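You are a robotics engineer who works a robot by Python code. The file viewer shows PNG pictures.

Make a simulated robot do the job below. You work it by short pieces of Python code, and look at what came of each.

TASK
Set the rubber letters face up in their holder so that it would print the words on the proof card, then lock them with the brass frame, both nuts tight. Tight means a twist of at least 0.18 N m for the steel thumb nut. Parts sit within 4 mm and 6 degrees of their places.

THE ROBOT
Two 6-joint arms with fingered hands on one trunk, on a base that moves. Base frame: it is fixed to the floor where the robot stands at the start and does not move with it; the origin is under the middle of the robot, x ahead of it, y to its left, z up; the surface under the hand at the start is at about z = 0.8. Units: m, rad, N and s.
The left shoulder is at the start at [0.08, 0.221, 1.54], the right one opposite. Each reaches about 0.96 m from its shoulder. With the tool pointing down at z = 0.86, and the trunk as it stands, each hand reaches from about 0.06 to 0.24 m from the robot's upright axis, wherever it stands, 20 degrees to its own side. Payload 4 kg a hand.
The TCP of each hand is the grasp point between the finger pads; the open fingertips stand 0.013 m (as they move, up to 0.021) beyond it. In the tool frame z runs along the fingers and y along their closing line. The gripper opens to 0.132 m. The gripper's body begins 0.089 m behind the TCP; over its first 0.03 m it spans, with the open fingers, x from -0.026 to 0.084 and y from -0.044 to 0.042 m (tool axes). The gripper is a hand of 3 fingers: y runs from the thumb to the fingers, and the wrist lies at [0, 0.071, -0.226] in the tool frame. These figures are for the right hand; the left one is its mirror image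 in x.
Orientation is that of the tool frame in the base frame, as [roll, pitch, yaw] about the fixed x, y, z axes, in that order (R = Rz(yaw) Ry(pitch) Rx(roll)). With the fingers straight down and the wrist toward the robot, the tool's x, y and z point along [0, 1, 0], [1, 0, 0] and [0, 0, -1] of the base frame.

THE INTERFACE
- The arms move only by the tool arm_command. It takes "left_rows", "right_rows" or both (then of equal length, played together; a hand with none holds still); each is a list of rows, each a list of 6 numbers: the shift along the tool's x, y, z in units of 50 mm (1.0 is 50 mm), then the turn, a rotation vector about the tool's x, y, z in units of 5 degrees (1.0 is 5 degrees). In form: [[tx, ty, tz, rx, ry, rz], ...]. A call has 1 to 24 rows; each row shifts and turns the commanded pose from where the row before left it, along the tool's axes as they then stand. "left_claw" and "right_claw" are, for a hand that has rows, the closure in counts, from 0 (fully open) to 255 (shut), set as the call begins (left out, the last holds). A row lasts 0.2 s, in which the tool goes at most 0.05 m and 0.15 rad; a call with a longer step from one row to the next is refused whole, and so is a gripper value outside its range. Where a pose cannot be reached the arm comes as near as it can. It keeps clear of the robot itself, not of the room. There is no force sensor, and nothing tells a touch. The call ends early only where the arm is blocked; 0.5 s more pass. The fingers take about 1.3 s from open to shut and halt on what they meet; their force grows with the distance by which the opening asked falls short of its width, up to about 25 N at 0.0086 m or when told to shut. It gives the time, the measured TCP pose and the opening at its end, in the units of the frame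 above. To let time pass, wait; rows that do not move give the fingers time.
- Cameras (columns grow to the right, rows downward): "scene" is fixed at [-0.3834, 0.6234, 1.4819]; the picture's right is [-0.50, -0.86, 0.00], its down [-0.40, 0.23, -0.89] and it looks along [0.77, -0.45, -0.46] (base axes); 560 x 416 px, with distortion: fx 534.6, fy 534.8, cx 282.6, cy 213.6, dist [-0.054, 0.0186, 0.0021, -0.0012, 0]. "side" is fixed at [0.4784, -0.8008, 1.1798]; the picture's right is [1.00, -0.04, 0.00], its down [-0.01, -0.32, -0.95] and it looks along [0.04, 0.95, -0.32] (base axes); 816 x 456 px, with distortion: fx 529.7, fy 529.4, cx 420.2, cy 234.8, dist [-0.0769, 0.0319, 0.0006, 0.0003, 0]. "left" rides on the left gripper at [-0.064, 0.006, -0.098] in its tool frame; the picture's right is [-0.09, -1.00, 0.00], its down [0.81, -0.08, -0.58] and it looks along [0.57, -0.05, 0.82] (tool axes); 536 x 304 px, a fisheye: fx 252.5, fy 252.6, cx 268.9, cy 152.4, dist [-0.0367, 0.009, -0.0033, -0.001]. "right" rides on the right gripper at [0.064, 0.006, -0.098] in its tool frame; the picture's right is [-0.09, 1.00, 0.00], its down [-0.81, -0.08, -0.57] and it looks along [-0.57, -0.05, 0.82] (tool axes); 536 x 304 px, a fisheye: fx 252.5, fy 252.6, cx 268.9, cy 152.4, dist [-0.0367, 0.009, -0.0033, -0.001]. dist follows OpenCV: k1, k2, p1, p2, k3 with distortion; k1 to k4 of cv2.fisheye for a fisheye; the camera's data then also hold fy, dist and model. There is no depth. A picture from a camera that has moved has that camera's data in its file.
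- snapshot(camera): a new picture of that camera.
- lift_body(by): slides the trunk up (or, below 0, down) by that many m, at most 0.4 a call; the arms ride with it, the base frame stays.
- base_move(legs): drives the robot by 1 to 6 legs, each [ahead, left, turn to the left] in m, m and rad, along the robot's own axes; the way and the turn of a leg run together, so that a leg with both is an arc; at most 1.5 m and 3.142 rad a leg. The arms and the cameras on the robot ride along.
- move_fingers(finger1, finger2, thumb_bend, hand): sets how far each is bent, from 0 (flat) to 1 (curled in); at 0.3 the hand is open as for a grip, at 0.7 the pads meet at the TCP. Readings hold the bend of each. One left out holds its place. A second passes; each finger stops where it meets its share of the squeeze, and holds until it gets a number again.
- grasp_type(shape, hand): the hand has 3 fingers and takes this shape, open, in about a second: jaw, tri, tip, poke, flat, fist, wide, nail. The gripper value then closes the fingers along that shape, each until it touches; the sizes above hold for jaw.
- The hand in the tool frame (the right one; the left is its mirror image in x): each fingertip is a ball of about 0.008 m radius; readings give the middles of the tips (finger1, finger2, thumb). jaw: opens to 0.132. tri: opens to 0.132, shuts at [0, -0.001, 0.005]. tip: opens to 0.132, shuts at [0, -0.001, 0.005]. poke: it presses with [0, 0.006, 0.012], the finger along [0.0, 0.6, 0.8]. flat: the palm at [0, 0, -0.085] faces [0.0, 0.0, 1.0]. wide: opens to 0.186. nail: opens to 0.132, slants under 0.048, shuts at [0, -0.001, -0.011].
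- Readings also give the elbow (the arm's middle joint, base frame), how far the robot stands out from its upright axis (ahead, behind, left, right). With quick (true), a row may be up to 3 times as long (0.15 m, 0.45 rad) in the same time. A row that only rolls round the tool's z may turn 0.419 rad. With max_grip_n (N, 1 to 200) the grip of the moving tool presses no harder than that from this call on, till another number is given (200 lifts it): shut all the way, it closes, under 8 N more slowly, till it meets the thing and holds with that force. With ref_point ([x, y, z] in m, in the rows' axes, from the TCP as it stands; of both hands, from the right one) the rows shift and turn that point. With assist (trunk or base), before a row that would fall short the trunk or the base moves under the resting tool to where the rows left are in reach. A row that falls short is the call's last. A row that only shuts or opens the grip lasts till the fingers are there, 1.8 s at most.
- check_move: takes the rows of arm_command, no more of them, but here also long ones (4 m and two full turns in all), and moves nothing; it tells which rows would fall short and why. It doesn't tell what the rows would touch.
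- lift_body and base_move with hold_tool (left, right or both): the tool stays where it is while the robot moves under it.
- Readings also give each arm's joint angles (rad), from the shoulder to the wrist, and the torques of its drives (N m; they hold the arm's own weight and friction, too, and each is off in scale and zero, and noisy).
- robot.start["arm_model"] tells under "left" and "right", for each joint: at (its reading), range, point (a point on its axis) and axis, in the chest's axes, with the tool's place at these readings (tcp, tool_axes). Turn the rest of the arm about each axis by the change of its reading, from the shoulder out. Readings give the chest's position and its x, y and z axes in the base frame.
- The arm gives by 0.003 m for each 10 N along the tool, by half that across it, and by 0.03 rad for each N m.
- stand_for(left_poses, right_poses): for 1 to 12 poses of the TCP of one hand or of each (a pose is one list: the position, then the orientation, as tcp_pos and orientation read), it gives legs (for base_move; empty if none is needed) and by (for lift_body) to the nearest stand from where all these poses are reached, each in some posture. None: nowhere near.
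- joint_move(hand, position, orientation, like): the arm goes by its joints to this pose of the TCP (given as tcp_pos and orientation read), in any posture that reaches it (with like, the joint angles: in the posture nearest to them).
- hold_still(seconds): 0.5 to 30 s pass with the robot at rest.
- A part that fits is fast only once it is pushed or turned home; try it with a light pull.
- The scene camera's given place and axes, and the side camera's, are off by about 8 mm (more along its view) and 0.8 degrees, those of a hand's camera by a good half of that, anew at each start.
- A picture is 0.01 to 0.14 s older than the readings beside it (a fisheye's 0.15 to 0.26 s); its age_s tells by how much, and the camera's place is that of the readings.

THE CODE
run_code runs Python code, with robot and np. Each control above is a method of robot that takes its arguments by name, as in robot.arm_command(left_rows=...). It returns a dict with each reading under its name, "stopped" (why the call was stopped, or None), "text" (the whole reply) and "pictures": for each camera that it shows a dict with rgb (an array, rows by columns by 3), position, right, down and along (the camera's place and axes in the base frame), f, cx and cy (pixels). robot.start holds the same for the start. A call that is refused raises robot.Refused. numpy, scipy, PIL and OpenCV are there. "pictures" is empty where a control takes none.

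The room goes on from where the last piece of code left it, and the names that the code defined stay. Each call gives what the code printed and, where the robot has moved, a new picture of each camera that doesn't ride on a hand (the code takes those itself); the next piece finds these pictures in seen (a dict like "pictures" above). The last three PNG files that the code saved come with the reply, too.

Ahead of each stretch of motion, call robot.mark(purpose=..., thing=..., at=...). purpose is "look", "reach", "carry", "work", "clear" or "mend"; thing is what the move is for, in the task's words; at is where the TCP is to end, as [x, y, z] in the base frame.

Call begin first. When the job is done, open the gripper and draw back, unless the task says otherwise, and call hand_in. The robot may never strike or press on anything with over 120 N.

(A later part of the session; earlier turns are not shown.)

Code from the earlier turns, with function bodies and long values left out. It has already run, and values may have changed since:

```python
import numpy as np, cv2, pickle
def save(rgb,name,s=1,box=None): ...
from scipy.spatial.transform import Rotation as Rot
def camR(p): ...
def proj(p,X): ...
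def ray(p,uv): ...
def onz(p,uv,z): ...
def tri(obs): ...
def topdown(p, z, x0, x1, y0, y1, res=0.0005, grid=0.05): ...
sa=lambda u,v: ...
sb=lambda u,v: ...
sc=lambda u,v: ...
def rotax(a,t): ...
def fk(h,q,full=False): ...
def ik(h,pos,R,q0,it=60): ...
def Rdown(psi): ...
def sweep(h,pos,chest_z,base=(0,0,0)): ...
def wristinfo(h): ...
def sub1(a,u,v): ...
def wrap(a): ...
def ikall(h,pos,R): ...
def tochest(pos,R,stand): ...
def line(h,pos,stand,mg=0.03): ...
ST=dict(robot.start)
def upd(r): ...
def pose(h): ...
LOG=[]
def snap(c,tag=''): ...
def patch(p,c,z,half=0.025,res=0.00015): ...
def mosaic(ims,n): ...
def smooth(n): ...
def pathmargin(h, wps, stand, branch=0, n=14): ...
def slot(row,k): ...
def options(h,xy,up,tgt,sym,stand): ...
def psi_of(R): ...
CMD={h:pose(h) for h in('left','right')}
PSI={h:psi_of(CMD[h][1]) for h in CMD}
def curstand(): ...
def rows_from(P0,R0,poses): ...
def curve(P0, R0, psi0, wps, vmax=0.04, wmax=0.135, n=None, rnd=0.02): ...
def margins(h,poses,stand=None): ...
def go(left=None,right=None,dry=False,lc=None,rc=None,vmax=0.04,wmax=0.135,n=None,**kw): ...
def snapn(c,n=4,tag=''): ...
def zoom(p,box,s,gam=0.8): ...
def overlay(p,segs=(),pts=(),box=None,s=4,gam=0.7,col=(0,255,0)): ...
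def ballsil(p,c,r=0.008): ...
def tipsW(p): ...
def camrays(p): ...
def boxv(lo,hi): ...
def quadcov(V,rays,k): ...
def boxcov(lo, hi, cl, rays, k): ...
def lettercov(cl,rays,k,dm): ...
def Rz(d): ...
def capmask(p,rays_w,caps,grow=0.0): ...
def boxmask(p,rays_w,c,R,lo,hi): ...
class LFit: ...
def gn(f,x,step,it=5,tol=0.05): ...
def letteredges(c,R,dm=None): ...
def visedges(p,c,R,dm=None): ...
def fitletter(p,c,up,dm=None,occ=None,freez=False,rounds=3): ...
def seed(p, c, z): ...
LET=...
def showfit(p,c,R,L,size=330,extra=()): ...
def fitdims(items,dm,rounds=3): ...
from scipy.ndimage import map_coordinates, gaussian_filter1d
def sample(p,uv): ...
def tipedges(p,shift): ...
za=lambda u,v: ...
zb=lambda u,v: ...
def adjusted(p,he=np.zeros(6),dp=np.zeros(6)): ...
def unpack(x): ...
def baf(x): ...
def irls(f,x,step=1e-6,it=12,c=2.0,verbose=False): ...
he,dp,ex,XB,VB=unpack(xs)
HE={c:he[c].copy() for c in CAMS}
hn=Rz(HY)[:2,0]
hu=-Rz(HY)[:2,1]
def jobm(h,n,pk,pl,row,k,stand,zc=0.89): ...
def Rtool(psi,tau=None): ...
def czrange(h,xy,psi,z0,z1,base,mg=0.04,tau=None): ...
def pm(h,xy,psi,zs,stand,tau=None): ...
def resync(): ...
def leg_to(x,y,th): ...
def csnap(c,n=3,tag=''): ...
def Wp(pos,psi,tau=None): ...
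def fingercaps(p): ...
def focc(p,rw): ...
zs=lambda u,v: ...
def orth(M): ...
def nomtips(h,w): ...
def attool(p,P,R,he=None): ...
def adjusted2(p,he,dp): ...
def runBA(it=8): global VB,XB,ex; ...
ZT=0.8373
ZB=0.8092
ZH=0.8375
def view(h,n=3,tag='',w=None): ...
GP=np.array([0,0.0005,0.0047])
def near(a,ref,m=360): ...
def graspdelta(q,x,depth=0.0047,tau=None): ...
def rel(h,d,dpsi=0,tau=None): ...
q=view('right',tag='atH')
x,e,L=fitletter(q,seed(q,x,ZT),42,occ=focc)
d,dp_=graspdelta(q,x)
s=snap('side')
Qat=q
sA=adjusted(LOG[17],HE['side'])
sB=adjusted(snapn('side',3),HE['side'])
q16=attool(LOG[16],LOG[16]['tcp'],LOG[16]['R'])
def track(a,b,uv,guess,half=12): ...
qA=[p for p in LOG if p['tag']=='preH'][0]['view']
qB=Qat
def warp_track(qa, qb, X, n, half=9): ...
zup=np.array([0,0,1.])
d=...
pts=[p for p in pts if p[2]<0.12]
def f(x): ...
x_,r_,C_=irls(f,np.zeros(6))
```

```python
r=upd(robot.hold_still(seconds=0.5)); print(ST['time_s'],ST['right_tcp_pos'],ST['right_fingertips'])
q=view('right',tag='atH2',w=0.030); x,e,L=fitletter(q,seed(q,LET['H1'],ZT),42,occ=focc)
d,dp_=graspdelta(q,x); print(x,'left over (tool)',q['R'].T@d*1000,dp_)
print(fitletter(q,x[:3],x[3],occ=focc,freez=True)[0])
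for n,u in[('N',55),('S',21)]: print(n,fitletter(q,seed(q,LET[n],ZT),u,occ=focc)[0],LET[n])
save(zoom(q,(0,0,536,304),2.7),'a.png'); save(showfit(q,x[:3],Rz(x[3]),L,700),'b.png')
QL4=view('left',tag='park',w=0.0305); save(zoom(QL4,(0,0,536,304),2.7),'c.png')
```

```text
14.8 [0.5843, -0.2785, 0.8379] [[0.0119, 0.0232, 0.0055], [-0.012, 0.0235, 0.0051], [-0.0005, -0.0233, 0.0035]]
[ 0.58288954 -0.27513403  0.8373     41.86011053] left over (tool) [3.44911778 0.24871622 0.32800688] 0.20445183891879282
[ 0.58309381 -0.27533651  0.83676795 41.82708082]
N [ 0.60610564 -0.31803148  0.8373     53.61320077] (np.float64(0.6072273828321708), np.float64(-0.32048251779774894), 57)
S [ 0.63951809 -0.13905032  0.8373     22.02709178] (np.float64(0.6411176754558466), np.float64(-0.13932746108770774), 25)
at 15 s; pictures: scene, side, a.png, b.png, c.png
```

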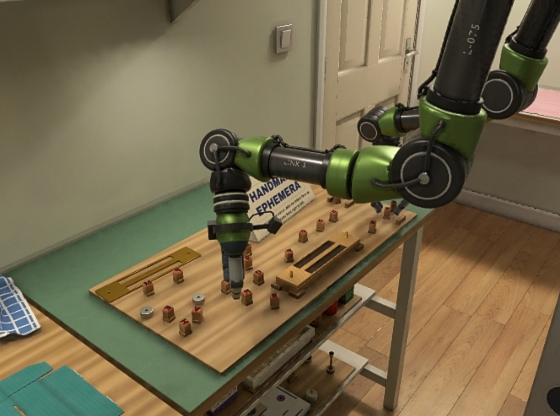

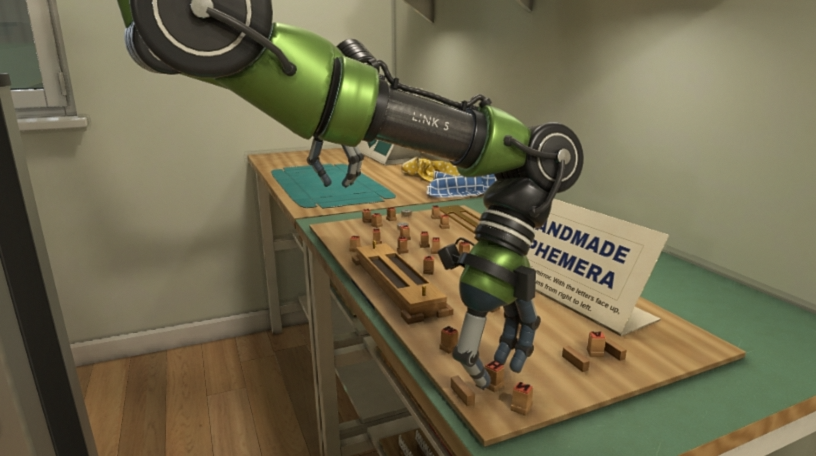

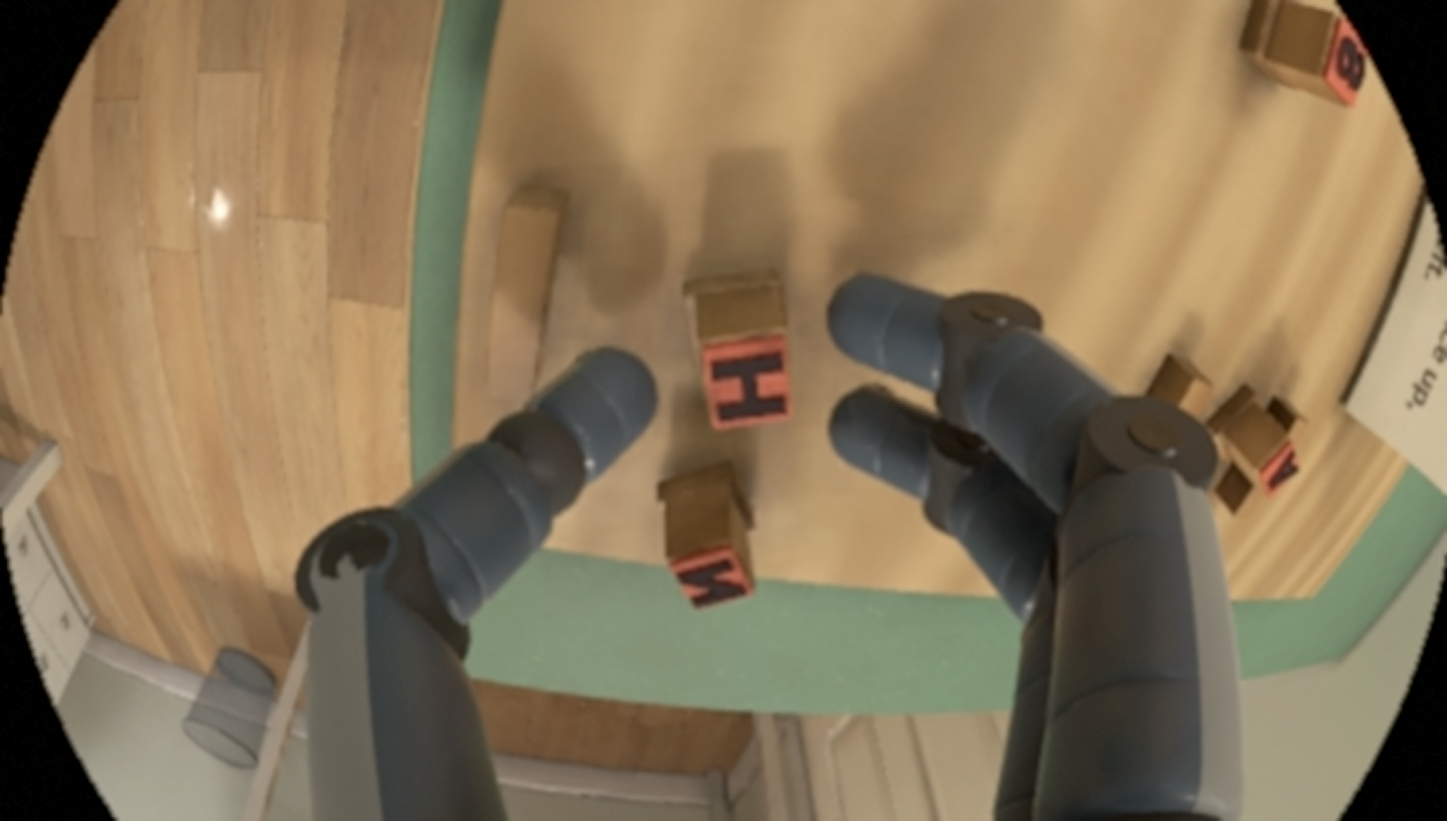

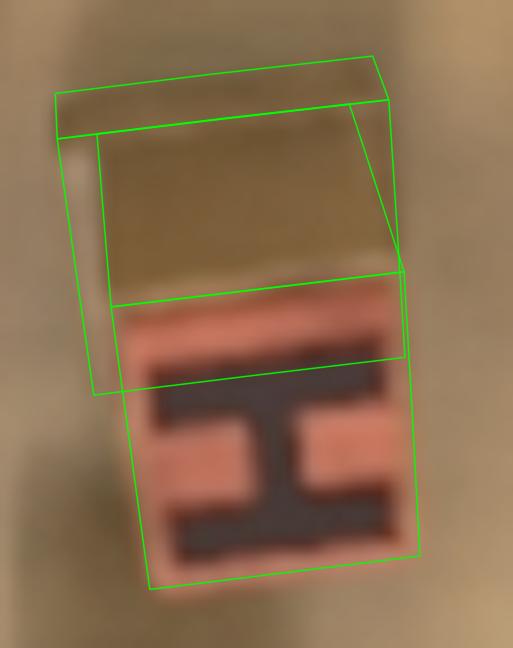

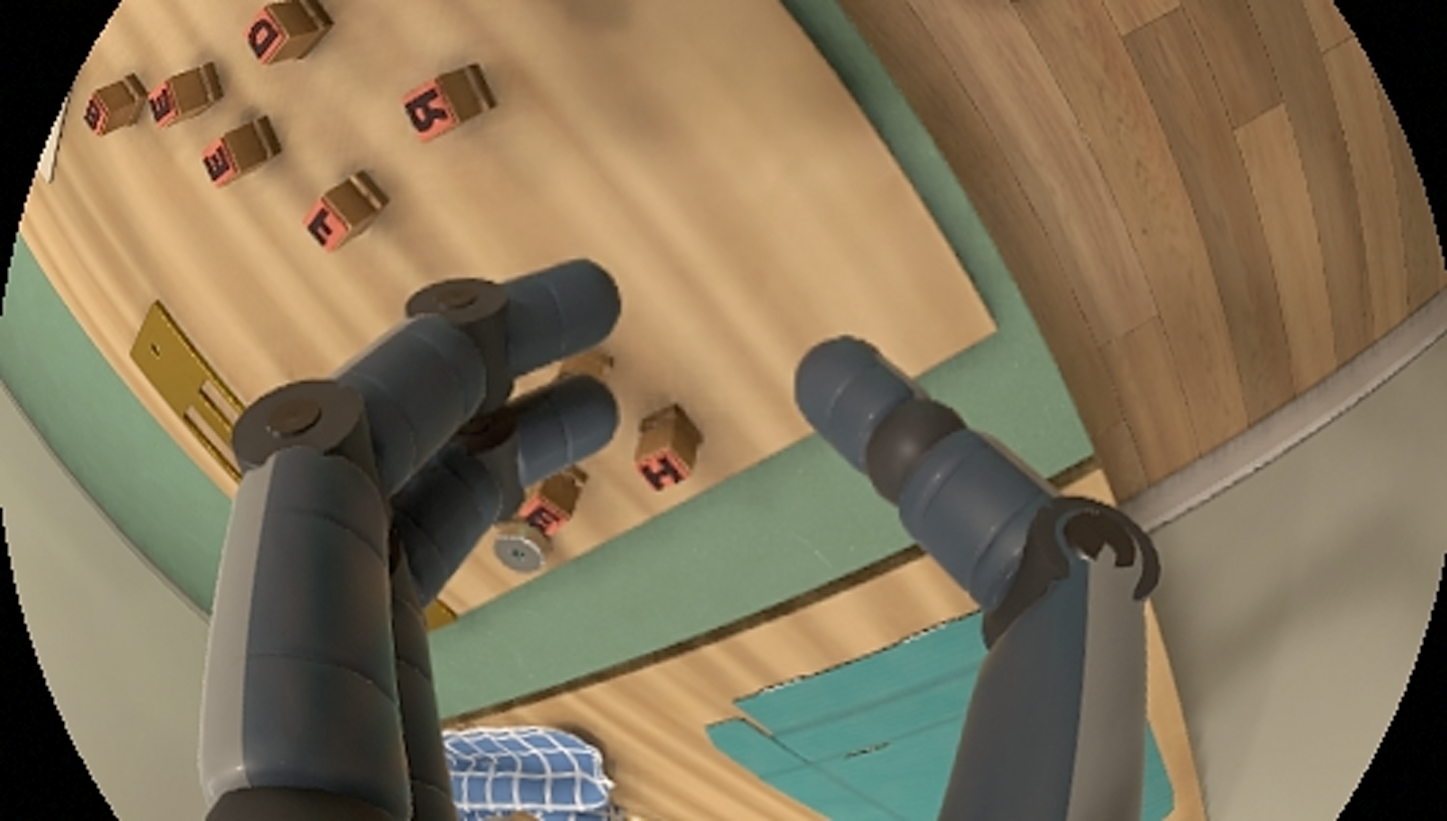

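```python
def go(left=None,right=None,dry=False,lc=None,rc=None,vmax=0.04,wmax=0.135,n=None,settle=2,force=False,quiet=False,**kw):
    W={h:w for h,w in(('left',left),('right',right)) if w is not None}
    N=n or max(len(curve(*CMD[h],PSI[h],W[h],vmax,wmax)) for h in W)
    C={h:curve(*CMD[h],PSI[h],W[h],vmax,wmax,N) for h in W}
    rows={h:rows_from(*CMD[h],C[h])+[[0.]*6]*settle for h in W}
    bad=False
    for h in W:
        m=margins(h,C[h]); k=int(np.argmin([x[0] for x in m])); Q=np.array([x[2] for x in m])
        jump=np.nanmax(np.abs(np.diff(Q,axis=0))) if len(Q)>1 else 0
        if dry or m[k][0]<0.03 or jump>1: print(h,'rows',N,'least margin %.3f joint %d row %d'%(m[k][0],m[k][1],k),'jump %.2f'%jump,'end',m[-1][2].round(2),'min q4 %.2f'%np.nanmin(Q[:,3]))
        if m[k][0]<0.0 or jump>2: bad=True
    if dry: return robot.check_move(**{h+'_rows':rows[h][:24] for h in W})['text'].split('\n')[0]
    if bad and not force: raise Exception('out of reach')
    for i in range(0,N+settle,24):
        a={h+'_rows':rows[h][i:i+24] for h in W}
        if lc is not None and i==0: a['left_claw']=int(lc)
        if rc is not None and i==0: a['right_claw']=int(rc)
        r=upd(robot.arm_command(**a,**kw))
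        if r['stopped']: print('STOPPED',r['stopped']); break
    for h in W:
        CMD[h]=C[h][-1]; PSI[h]=W[h][-1][1]
        P,R=pose(h); e=P-CMD[h][0]; er=np.degrees(Rot.from_matrix(R@CMD[h][1].T).as_rotvec())
        if not quiet: print(h,'t',ST['time_s'],'at',P,'err mm',(e*1000).round(1),'deg',er.round(2),'w',ST[h+'_grip_width'],'cz',ST['chest position'][2])
        if r['stopped']: CMD[h]=(P,R); PSI[h]+=(psi_of(R)-PSI[h]+180)%360-180
    if r['stopped']: raise Exception('stopped: '+str(r['stopped']))
    return r
def mv(h,wps,c=None,**kw): return go(**{h:wps,h[0]+'c':c},**kw)
def claw(h,c,n=1,**kw):
    r=upd(robot.arm_command(**{h+'_rows':[[0.]*6]*n,h+'_claw':int(c)},**kw)); print('claw',c,'t',ST['time_s'],'w',ST[h+'_grip_width'],ST[h+'_fingertips'],ST[h+'_bend'],r['stopped']); return r
mv('right',[rel('right',d,dp_)],n=1,settle=1)
q0=view('right',tag='atH3',w=0.030); x0_,e,L=fitletter(q0,x[:3],42,occ=focc); d,dp_=graspdelta(q0,x0_); print('left over (tool)',q0['R'].T@d*1000,dp_)
if np.abs(d[:2]).max()<0.0012:
    robot.mark(purpose='work',thing='rubber letter H (grip)',at=CMD['right'][0].round(4).tolist())
    claw('right',255,2,max_grip_n=9)
    q=view('right',tag='gripH'); x,e,L=fitletter(q,x0_[:3],42,occ=focc); print(x0_,x,e)
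    save(zoom(q,(180,70,380,220),6),'a.png'); save(showfit(q,x[:3],Rz(x[3]),L,700),'b.png')
    s=snap('side'); save(zoom(s,(430,300,570,430),7),'c.png')
```

```text
right t 15.3 at [ 0.5837 -0.2759  0.8383] err mm [-0.3  1.2  1.4] deg [-0.18  0.2  -0.07] w 0.0296 cz 1.5773
left over (tool) [ 1.84281113 -0.00613823  0.35362089] 0.48962989637444565
at 15 s; pictures: scene, side
```

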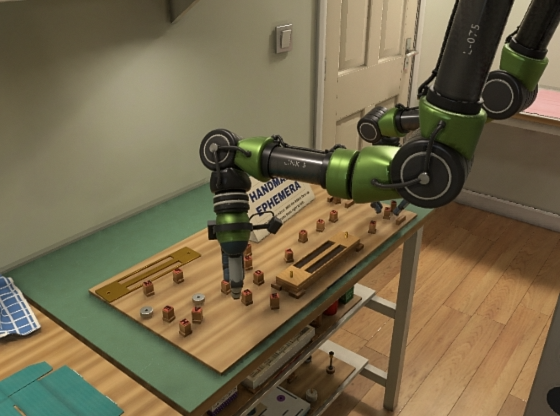

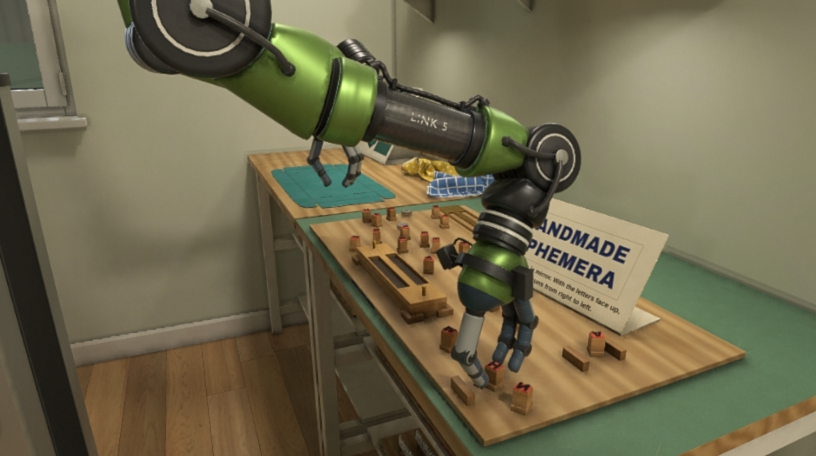

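```python
robot.mark(purpose='work',thing='rubber letter H (grip)',at=CMD['right'][0].round(4).tolist())
claw('right',255,3,max_grip_n=9)
q=view('right',tag='gripH'); x,e,L=fitletter(q,x0_[:3],42,occ=focc); print(x0_,x,e,q['R'].T@graspdelta(q,x)[0]*1000)
save(zoom(q,(180,70,380,220),6),'a.png'); save(showfit(q,x[:3],Rz(x[3]),L,700),'b.png')
s=snap('side'); save(zoom(s,(430,300,570,430),7),'c.png')
```

```text
claw 255 t 17.1 w 0.0111 [[0.0123, 0.0135, 0.0045], [-0.0126, 0.0138, 0.0055], [-0.0004, -0.013, 0.0045]] [0.67, 0.67, 0.67] None
[ 0.58316248 -0.27389912  0.8373     42.24750434] [ 0.58485378 -0.27515839  0.8373     45.36320187] 2.602439769069554 [-0.34686595  0.35074014  0.38400193]
at 17 s; pictures: scene, side, a.png, b.png, c.png
```

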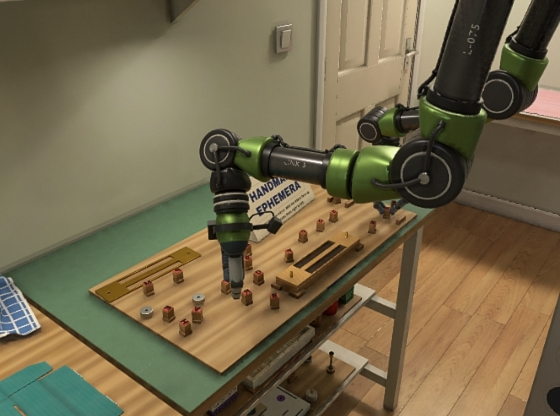

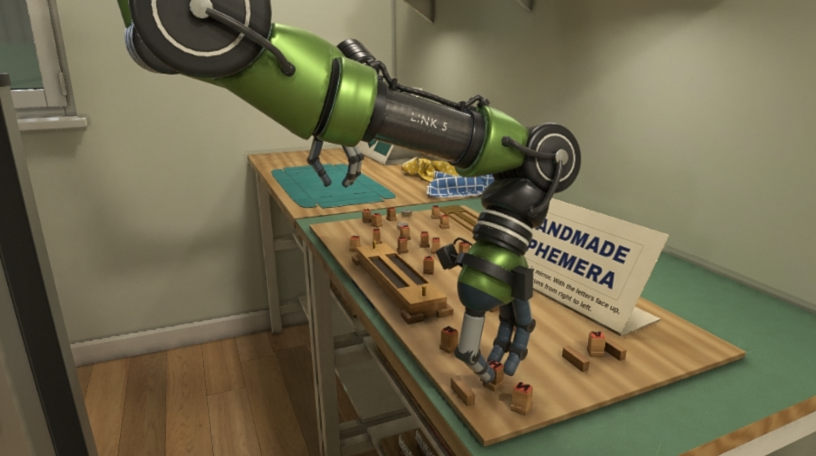

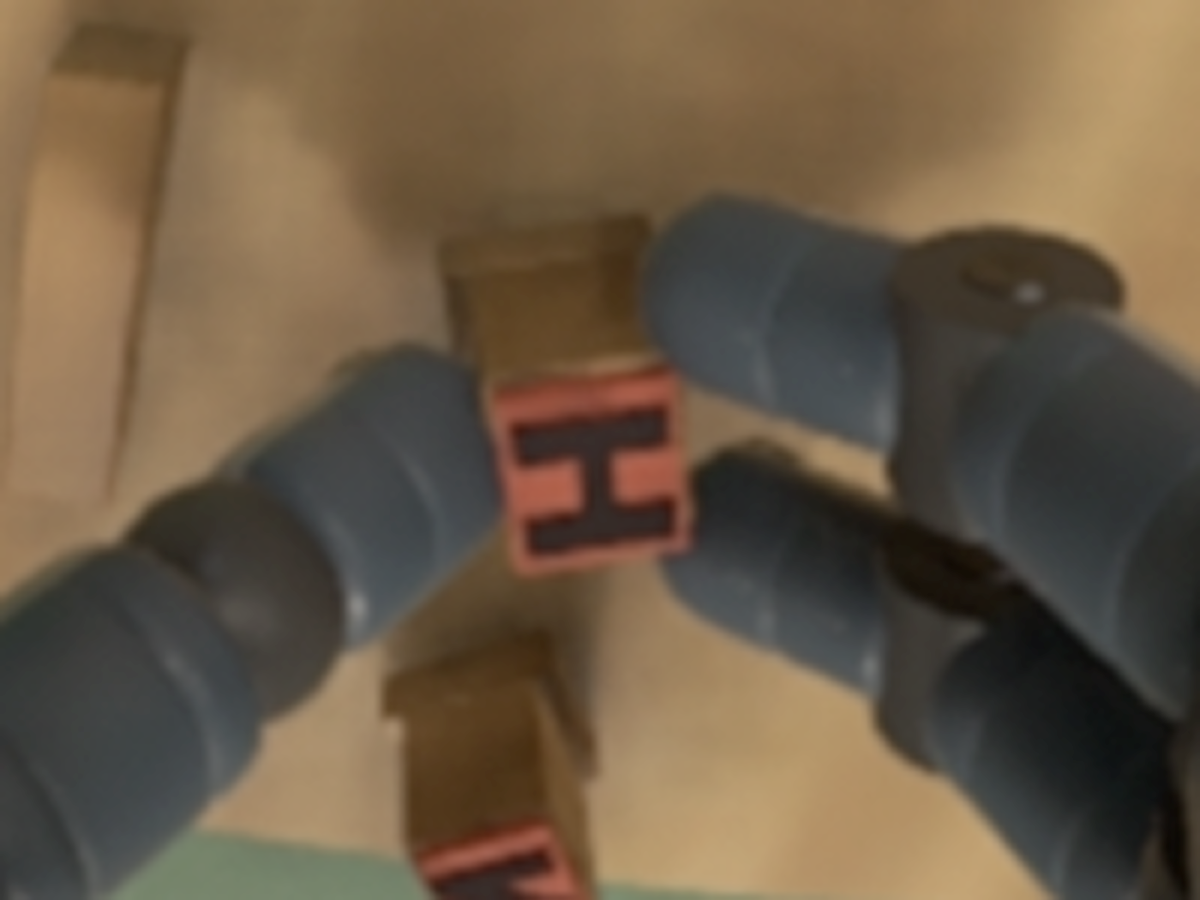

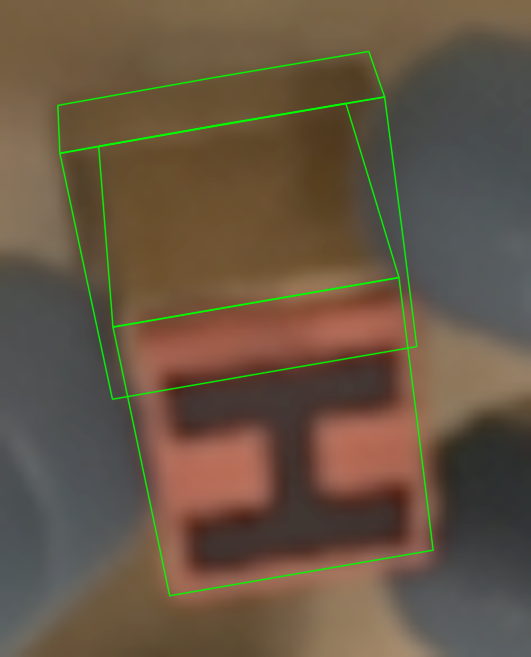

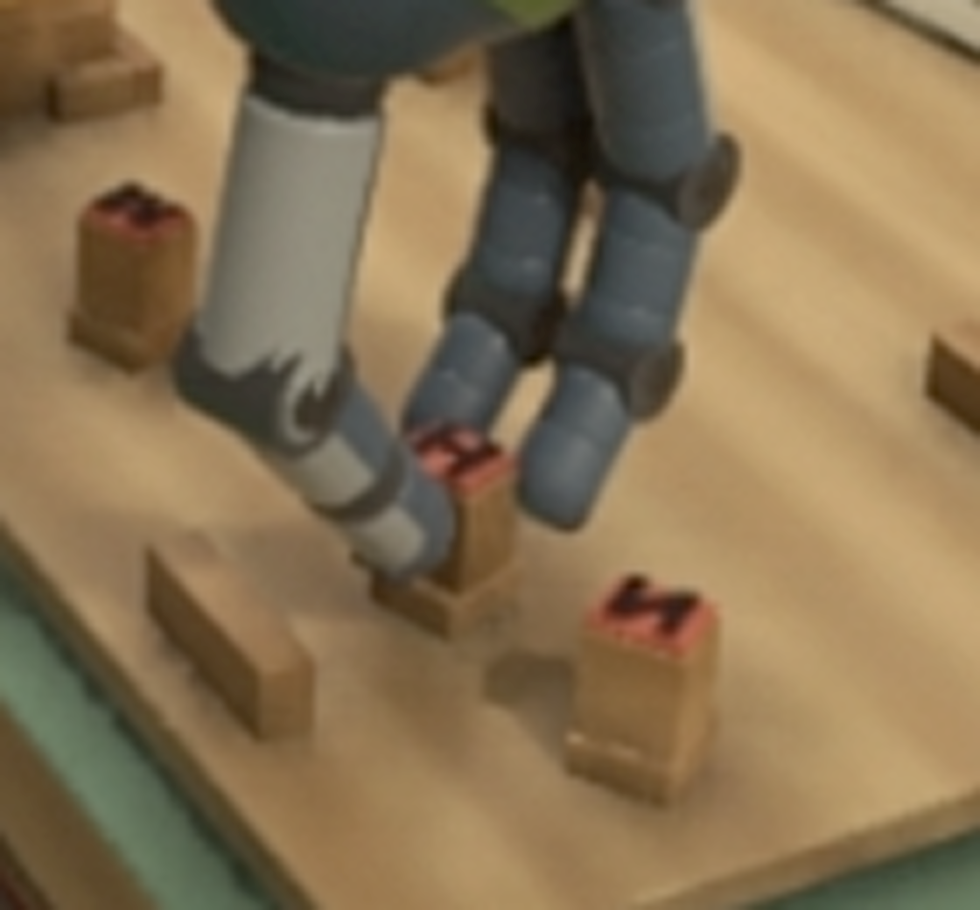

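```python
GRIP_H=q
t0=slot(0,0)-hu*0.002; P=CMD['right'][0]
w=[Wp((P[0],P[1],0.868),PSI['right']),Wp((*(P[:2]*0.6+t0*0.4),0.897),32),Wp((*(t0+hu*0.018),0.897),19),Wp((*t0,0.874),18.5)]
t=mv('right',w,dry=True,vmax=0.035); print(t)
if 'fall short' not in t:
    robot.mark(purpose='carry',thing='rubber letter H to the right end of the far slot',at=[*t0.round(4).tolist(),0.874])
    mv('right',w,vmax=0.035,settle=3)
    q=view('right',4,tag='placeH',w=0.011)
    save(zoom(q,(0,0,536,304),2.7),'a.png'); save(zoom(q,(180,40,380,220),6),'b.png')
    s=snap('side'); save(zoom(s,(350,220,490,330),8),'c.png')
```

```text
right rows 10 least margin -0.041 joint 5 row 4 jump 0.14 end [-0.44  0.32  0.    0.98  0.28 -1.84  0.49] min q4 0.98
right hand would fall short: row 4, 5 (row 4: joint 5 at its end (1 is at the shoulder); short by 0.021 m and 0.035 rad; another posture of the arm reaches the last pose; with assist the robot looks for a place from which the rows are in reach)
at 17 s; pictures: scene, side
```

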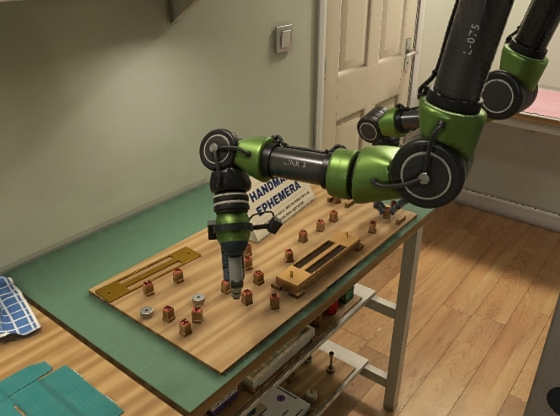

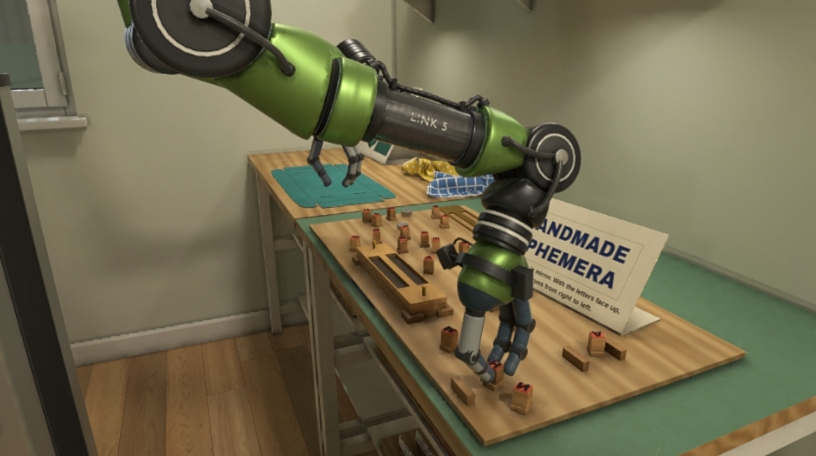

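```python
w=[Wp((P[0],P[1],0.868),PSI['right'],6),Wp((*(P[:2]*0.6+t0*0.4+hn*0.02),0.895),32,12),Wp((*(t0+hu*0.018+hn*0.005),0.895),19,7),Wp((*t0,0.874),18.5)]
t=mv('right',w,dry=True,vmax=0.035); print(t)
if 'fall short' not in t:
    robot.mark(purpose='carry',thing='rubber letter H to the right end of the far slot',at=[*t0.round(4).tolist(),0.874])
    mv('right',w,vmax=0.035,settle=3)
    q=view('right',4,tag='placeH',w=0.011)
    save(zoom(q,(0,0,536,304),2.7),'a.png'); save(zoom(q,(180,40,380,220),6),'b.png')
    s=snap('side'); save(zoom(s,(350,220,490,330),8),'c.png')
```

```text
right rows 10 least margin 0.052 joint 5 row 5 jump 0.14 end [-0.44  0.32  0.    0.98  0.28 -1.84  0.49] min q4 0.98
every row is in reach
right t 19.8 at [ 0.5063 -0.0296  0.8745] err mm [-1.2  0.1  0.5] deg [-0.16 -0.25  0.13] w 0.0107 cz 1.5773
at 20 s; pictures: scene, side, a.png, b.png, c.png
```

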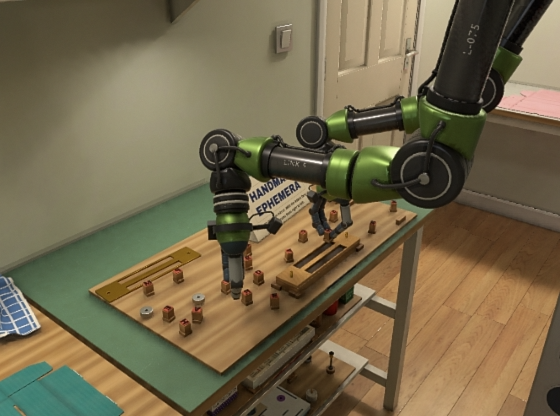

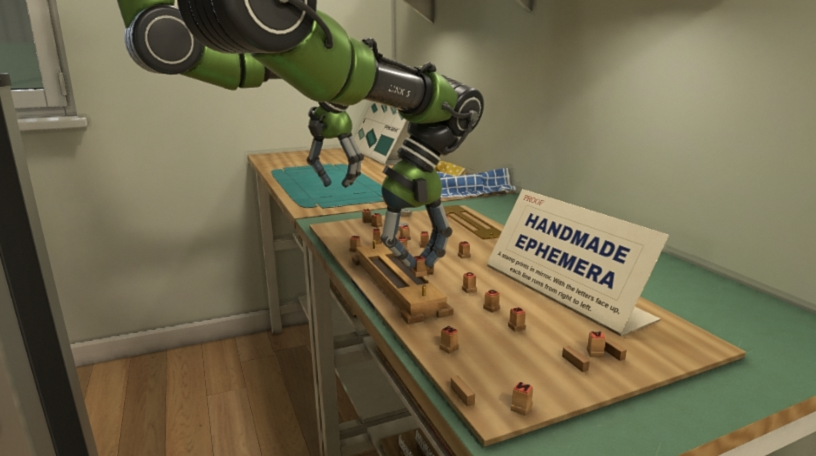

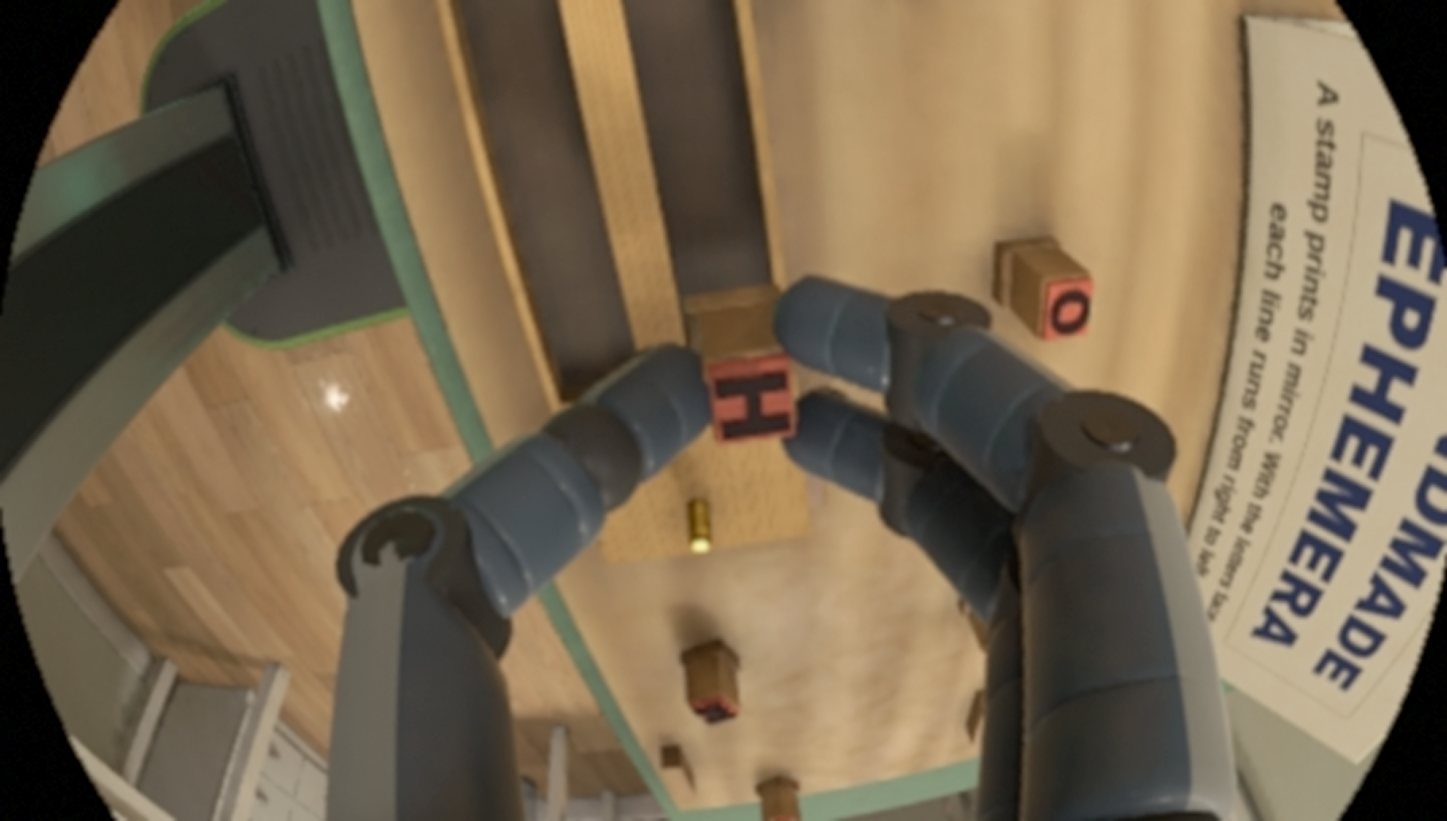

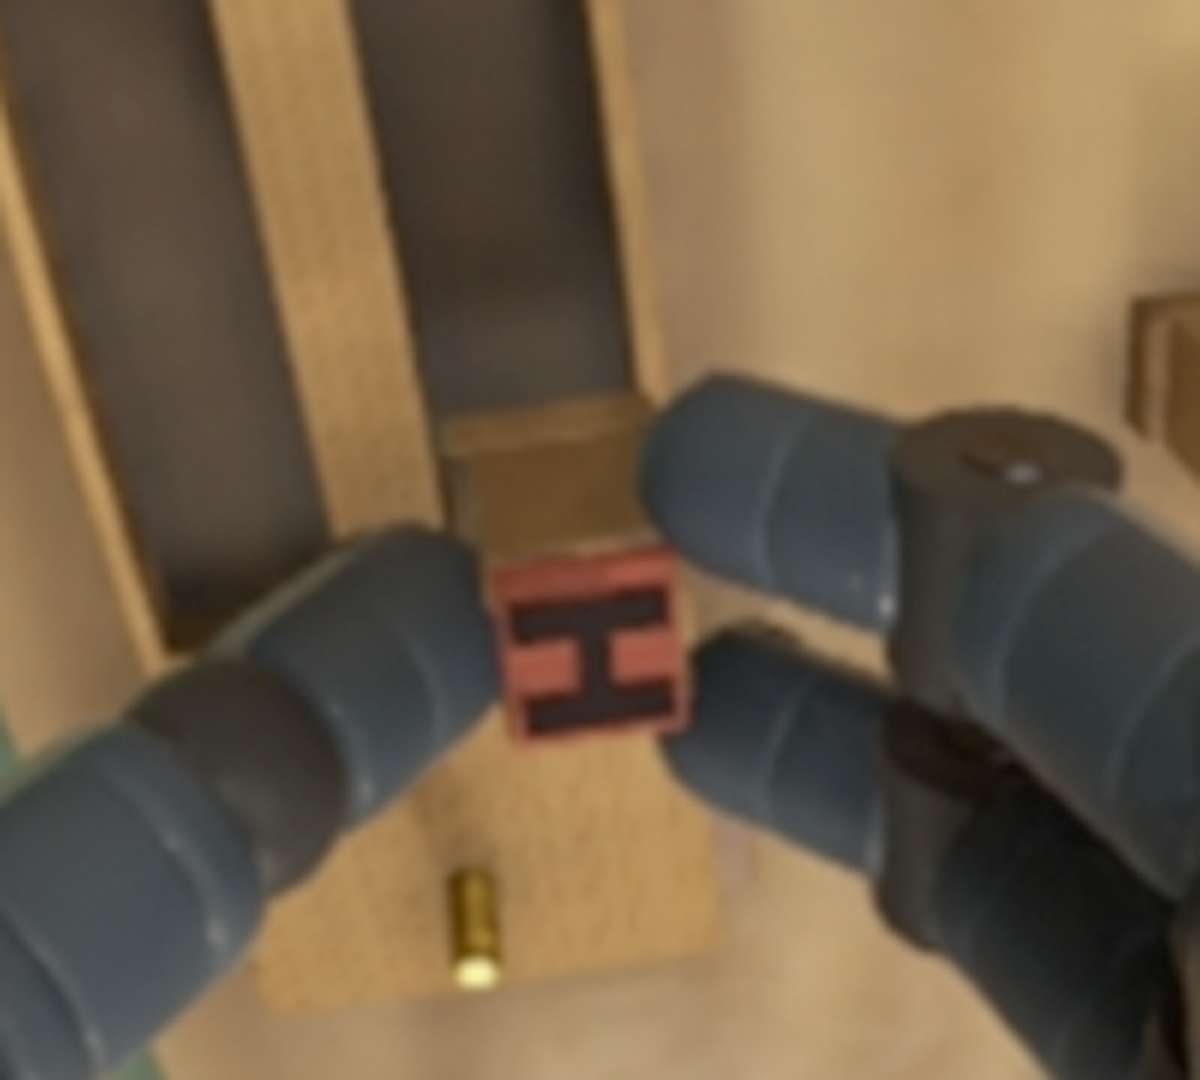

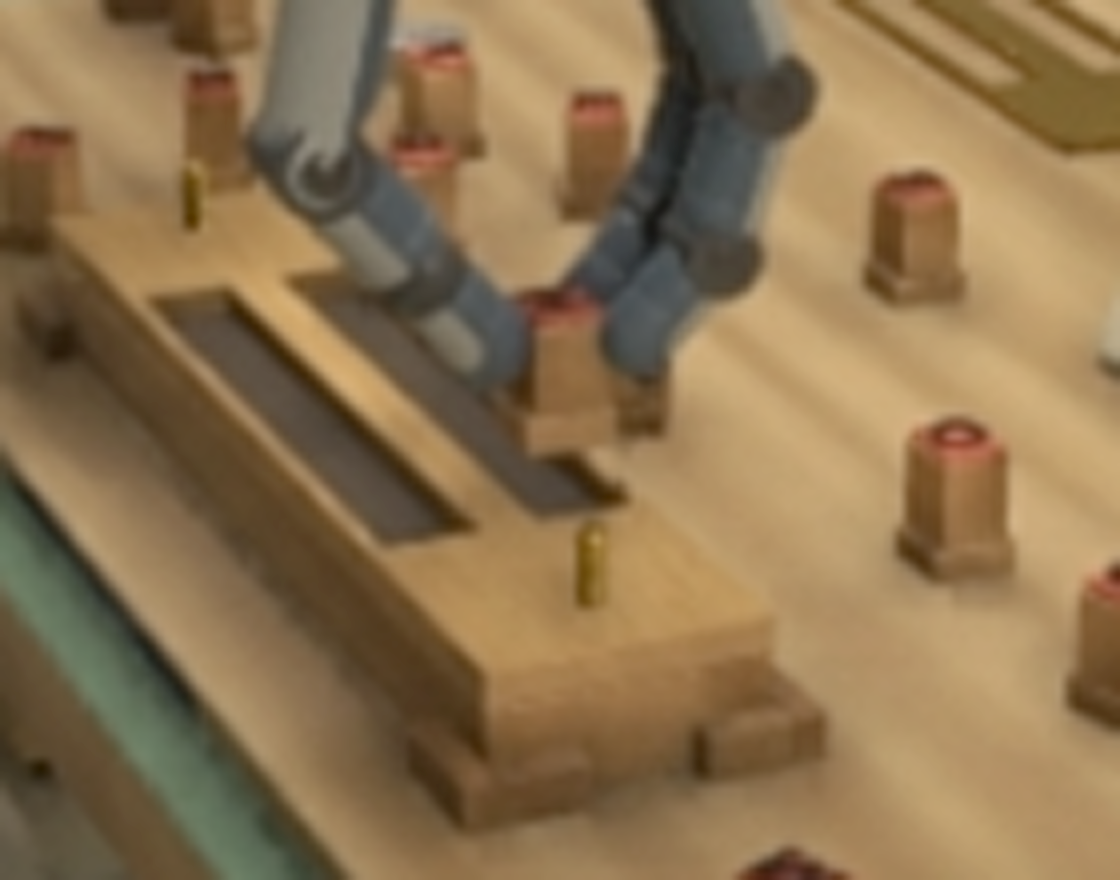

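```python
QH=q
HD=dict(Lh=0.070,Ws=0.0205,Ro=0.016,Wo=0.029,Lo=0.1277,Sd=0.006,Ls=0.1107,Hs=0.016)
def hedges(hd):
    # (p0,p1,direction toward the light wood,kind)
    E=[]; Lh,Ws,Ro,Wo,Lo=[hd[k] for k in('Lh','Ws','Ro','Wo','Lo')]
    for s in(1,-1):
        for t in(1,-1):
            a=s*Ro+t*Ws/2; E.append(((a,-Lh+.003,0),(a,Lh-.003,0),(t,0,0),'s',34))
            E.append(((s*Ro-Ws/2+.003,t*Lh,0),(s*Ro+Ws/2-.003,t*Lh,0),(0,t,0),'s',10))
        E.append(((s*Wo,-Lo+.003,0),(s*Wo,-Lh-.003,0),(-s,0,0),'o',10)); E.append(((s*Wo,Lh+.003,0),(s*Wo,Lo-.003,0),(-s,0,0),'o',10))
        E.append(((-Wo+.003,s*Lo,0),(Wo-.003,s*Lo,0),(0,-s,0),'o',14))
    P=[];N=[];T=[];K=[]
    for a,b,n,k,m in E:
        a=np.array(a);b=np.array(b)
        for t in np.linspace(0,1,m): P.append(a+(b-a)*t); N.append(n); T.append((b-a)/np.linalg.norm(b-a)); K.append(k)
    return np.array(P),np.array(N,float),np.array(T),np.array(K)
def hR(x): return Rz(x[3])@(Rot.from_rotvec(np.radians([x[4],x[5],0])).as_matrix() if len(x)>4 else np.eye(3))
def findedges(p,P,N,T,K,occ,rng):
    u=proj(p,P); t=proj(p,P+T*1e-4)-u; t/=np.linalg.norm(t,axis=1)[:,None]; n=np.c_[-t[:,1],t[:,0]]
    n*=np.sign(((proj(p,P+N*1e-4)-u)*n).sum(1))[:,None]
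    H,W=p['rgb'].shape[:2]; ok=(u[:,0]>4)&(u[:,0]<W-5)&(u[:,1]>3)&(u[:,1]<H-4)
    v=P-p['position']; v/=np.linalg.norm(v,axis=1)[:,None]
    if p['model']=='fisheye': ok&=v@p['along']>0.5
    if occ is not None: ok&=~occ(p,v)
    s=np.arange(-rng-1.5,rng+1.51,0.1)
    I=sum(sample(p,u[:,None]+s[None,:,None]*n[:,None]+k*t[:,None]) for k in(-1.5,-.75,0,.75,1.5))/5
    Y=I[...,0]*0.6+I[...,1]*0.6-I[...,2]*0.3; g=gaussian_filter1d(Y,6,axis=1,order=1)*10
    g=np.where((K=='o')[:,None],np.abs(g),g); g[:,:15]=0; g[:,-15:]=0
    k=g.argmax(1); gm=g.max(1); ok&=(k>15)&(k<len(s)-16)&(gm>np.where(K=='o',5,12))
    return u+s[k][:,None]*n,n,ok,np.clip(gm/25,0.2,1)
def hmodel(x,hd):
    P,N,T,K=hedges(hd); R=hR(x); return P@R.T+x[:3],N@R.T,T@R.T,K
def fitholder(p,x,hd=None,occ=None,rngs=(6,3,2),zs=0.0007,ts=0.25):
    hd=hd or HD; x=np.r_[x[:4],0,0].astype(float); z0=x[2]
    for rng in rngs:
        U,n,ok,w=findedges(p,*hmodel(x,hd),occ,rng)
        f=lambda y:np.r_[(((proj(p,hmodel(y,hd)[0])-U)*n).sum(1)*w)[ok]/0.3,(y[2]-z0)/zs*2,y[4]/ts*2,y[5]/ts*2]
        x,r,C=irls(f,x,[1e-6]*3+[1e-3]*3,it=4,c=1.0)
    return x,dict(U=U,n=n,ok=ok,w=w,rms=np.sqrt(np.median(r**2))*0.3,sd=np.sqrt(np.diag(C)))
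def holderlines(x,hd=None):
    hd=hd or HD; R=hR(x); out=[]
    rect=lambda a0,a1,b,z:np.array([[a0,-b,z],[a1,-b,z],[a1,b,z],[a0,b,z],[a0,-b,z]])@R.T+x[:3]
    out.append(rect(-hd['Wo'],hd['Wo'],hd['Lo'],0))
    for s in(1,-1):
        out.append(rect(s*hd['Ro']-hd['Ws']/2,s*hd['Ro']+hd['Ws']/2,hd['Lh'],0)); out.append(np.array([[0,s*hd['Ls'],0],[0,s*hd['Ls'],hd['Hs']]])@R.T+x[:3])
    return out
def handocc(p,rw):
    m=capmask(p,rw,fingercaps(p),0.02); R=p['R']; caps=[]
    for c in p['tips']:
        s=np.sign(c[1]); caps.append((p['tcp']+R@[c[0],c[1]+s*0.03,-0.03],p['tcp']+R@[c[0],s*0.03,-0.09],0.013))
    return m|capmask(p,rw,caps,0.01)
def heldocc(p,rw): return handocc(p,rw)|boxmask(p,rw,p['tcp'],Rdown(psi_of(p['R'])),(-0.011,-0.012,-0.003),(0.011,0.012,0.030))
HX=np.array([0.472,0.018,ZH,21.4])
hv=[(QH,heldocc),(VB['PL1'],None),(VB['PL2'],None),(VB['P0'],None),(VB['QL3'],None),(VB['D'],None)]
for rep in range(3):
    F=[fitholder(p,HX if rep==0 else F[i][0],HD,o) for i,(p,o) in enumerate(hv)]
    keys=['Lh','Ws','Ro','Wo','Lo']
    def f(y):
        hd={**HD,**dict(zip(keys,y[:5]))}; r=[]
        for i,((p,o),(x,a)) in enumerate(zip(hv,F)):
            z=y[5+6*i:11+6*i]; r.append(np.r_[(((proj(p,hmodel(z,hd)[0])-a['U'])*a['n']).sum(1)*a['w'])[a['ok']]/0.3,(z[2]-ZH)/0.0005,z[4]/0.12,z[5]/0.12])
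        return np.concatenate(r)
    y,r,C=irls(f,np.r_[[HD[k] for k in keys],np.concatenate([x for x,a in F])],np.r_[[1e-6]*5,([1e-6]*3+[1e-3]*3)*len(F)],it=5,c=1.0)
    HD.update(dict(zip(keys,y[:5]))); print({k:round(v*1000,2) for k,v in HD.items()})
for x,a in F: print(x.round(4),a['ok'].sum(),round(a['rms'],2))
x,a=F[0]
save(overlay(QH,holderlines(x),[QH['position']+ray(QH,u)*0.1 for u in a['U'][a['ok']]],(150,0,330,220),5),'a.png')
hd=HD
def floorlines(x,sd): return [np.array([[s*hd['Ro']-hd['Ws']/2,-hd['Lh'],-sd],[s*hd['Ro']+hd['Ws']/2,-hd['Lh'],-sd],[s*hd['Ro']+hd['Ws']/2,hd['Lh'],-sd],[s*hd['Ro']-hd['Ws']/2,hd['Lh'],-sd],[s*hd['Ro']-hd['Ws']/2,-hd['Lh'],-sd]])@hR(x).T+x[:3] for s in(1,-1)]
save(np.vstack([overlay(VB['PL2'],[],[],(10,0,210,70),7,0.5),overlay(VB['PL2'],holderlines(F[2][0])+floorlines(F[2][0],0.006),[],(10,0,210,70),7,0.5)]),'b.png')
save(np.vstack([overlay(VB['D'],[],[],(350,235,470,305),9,0.5),overlay(VB['D'],holderlines(F[5][0])+floorlines(F[5][0],0.006),[],(350,235,470,305),9,0.5)]),'c.png')
```

```text
{'Lh': np.float64(71.11), 'Ws': np.float64(20.78), 'Ro': np.float64(16.06), 'Wo': np.float64(29.42), 'Lo': np.float64(127.05), 'Sd': 6.0, 'Ls': 110.7, 'Hs': 16.0}
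{'Lh': np.float64(71.15), 'Ws': np.float64(20.76), 'Ro': np.float64(16.04), 'Wo': np.float64(29.43), 'Lo': np.float64(127.08), 'Sd': 6.0, 'Ls': 110.7, 'Hs': 16.0}
{'Lh': np.float64(71.15), 'Ws': np.float64(20.76), 'Ro': np.float64(16.04), 'Wo': np.float64(29.43), 'Lo': np.float64(127.09), 'Sd': 6.0, 'Ls': 110.7, 'Hs': 16.0}
[ 0.4719  0.0153  0.838  21.3868  0.0227  0.061 ] 78 0.1
[ 0.4723  0.0172  0.8373 21.5066 -0.062  -0.0294] 79 0.1
[ 0.4718  0.0179  0.8375 21.5496 -0.0063 -0.0125] 99 0.11
[ 0.4711  0.0149  0.8365 21.6444 -0.1802 -0.6232] 148 0.11
[ 0.4718  0.0183  0.8376 21.6224 -0.0072 -0.0183] 70 0.1
[ 0.4713  0.0197  0.8372 22.0186  0.4231  0.602 ] 240 0.11
at 20 s; pictures: a.png, b.png, c.png
```

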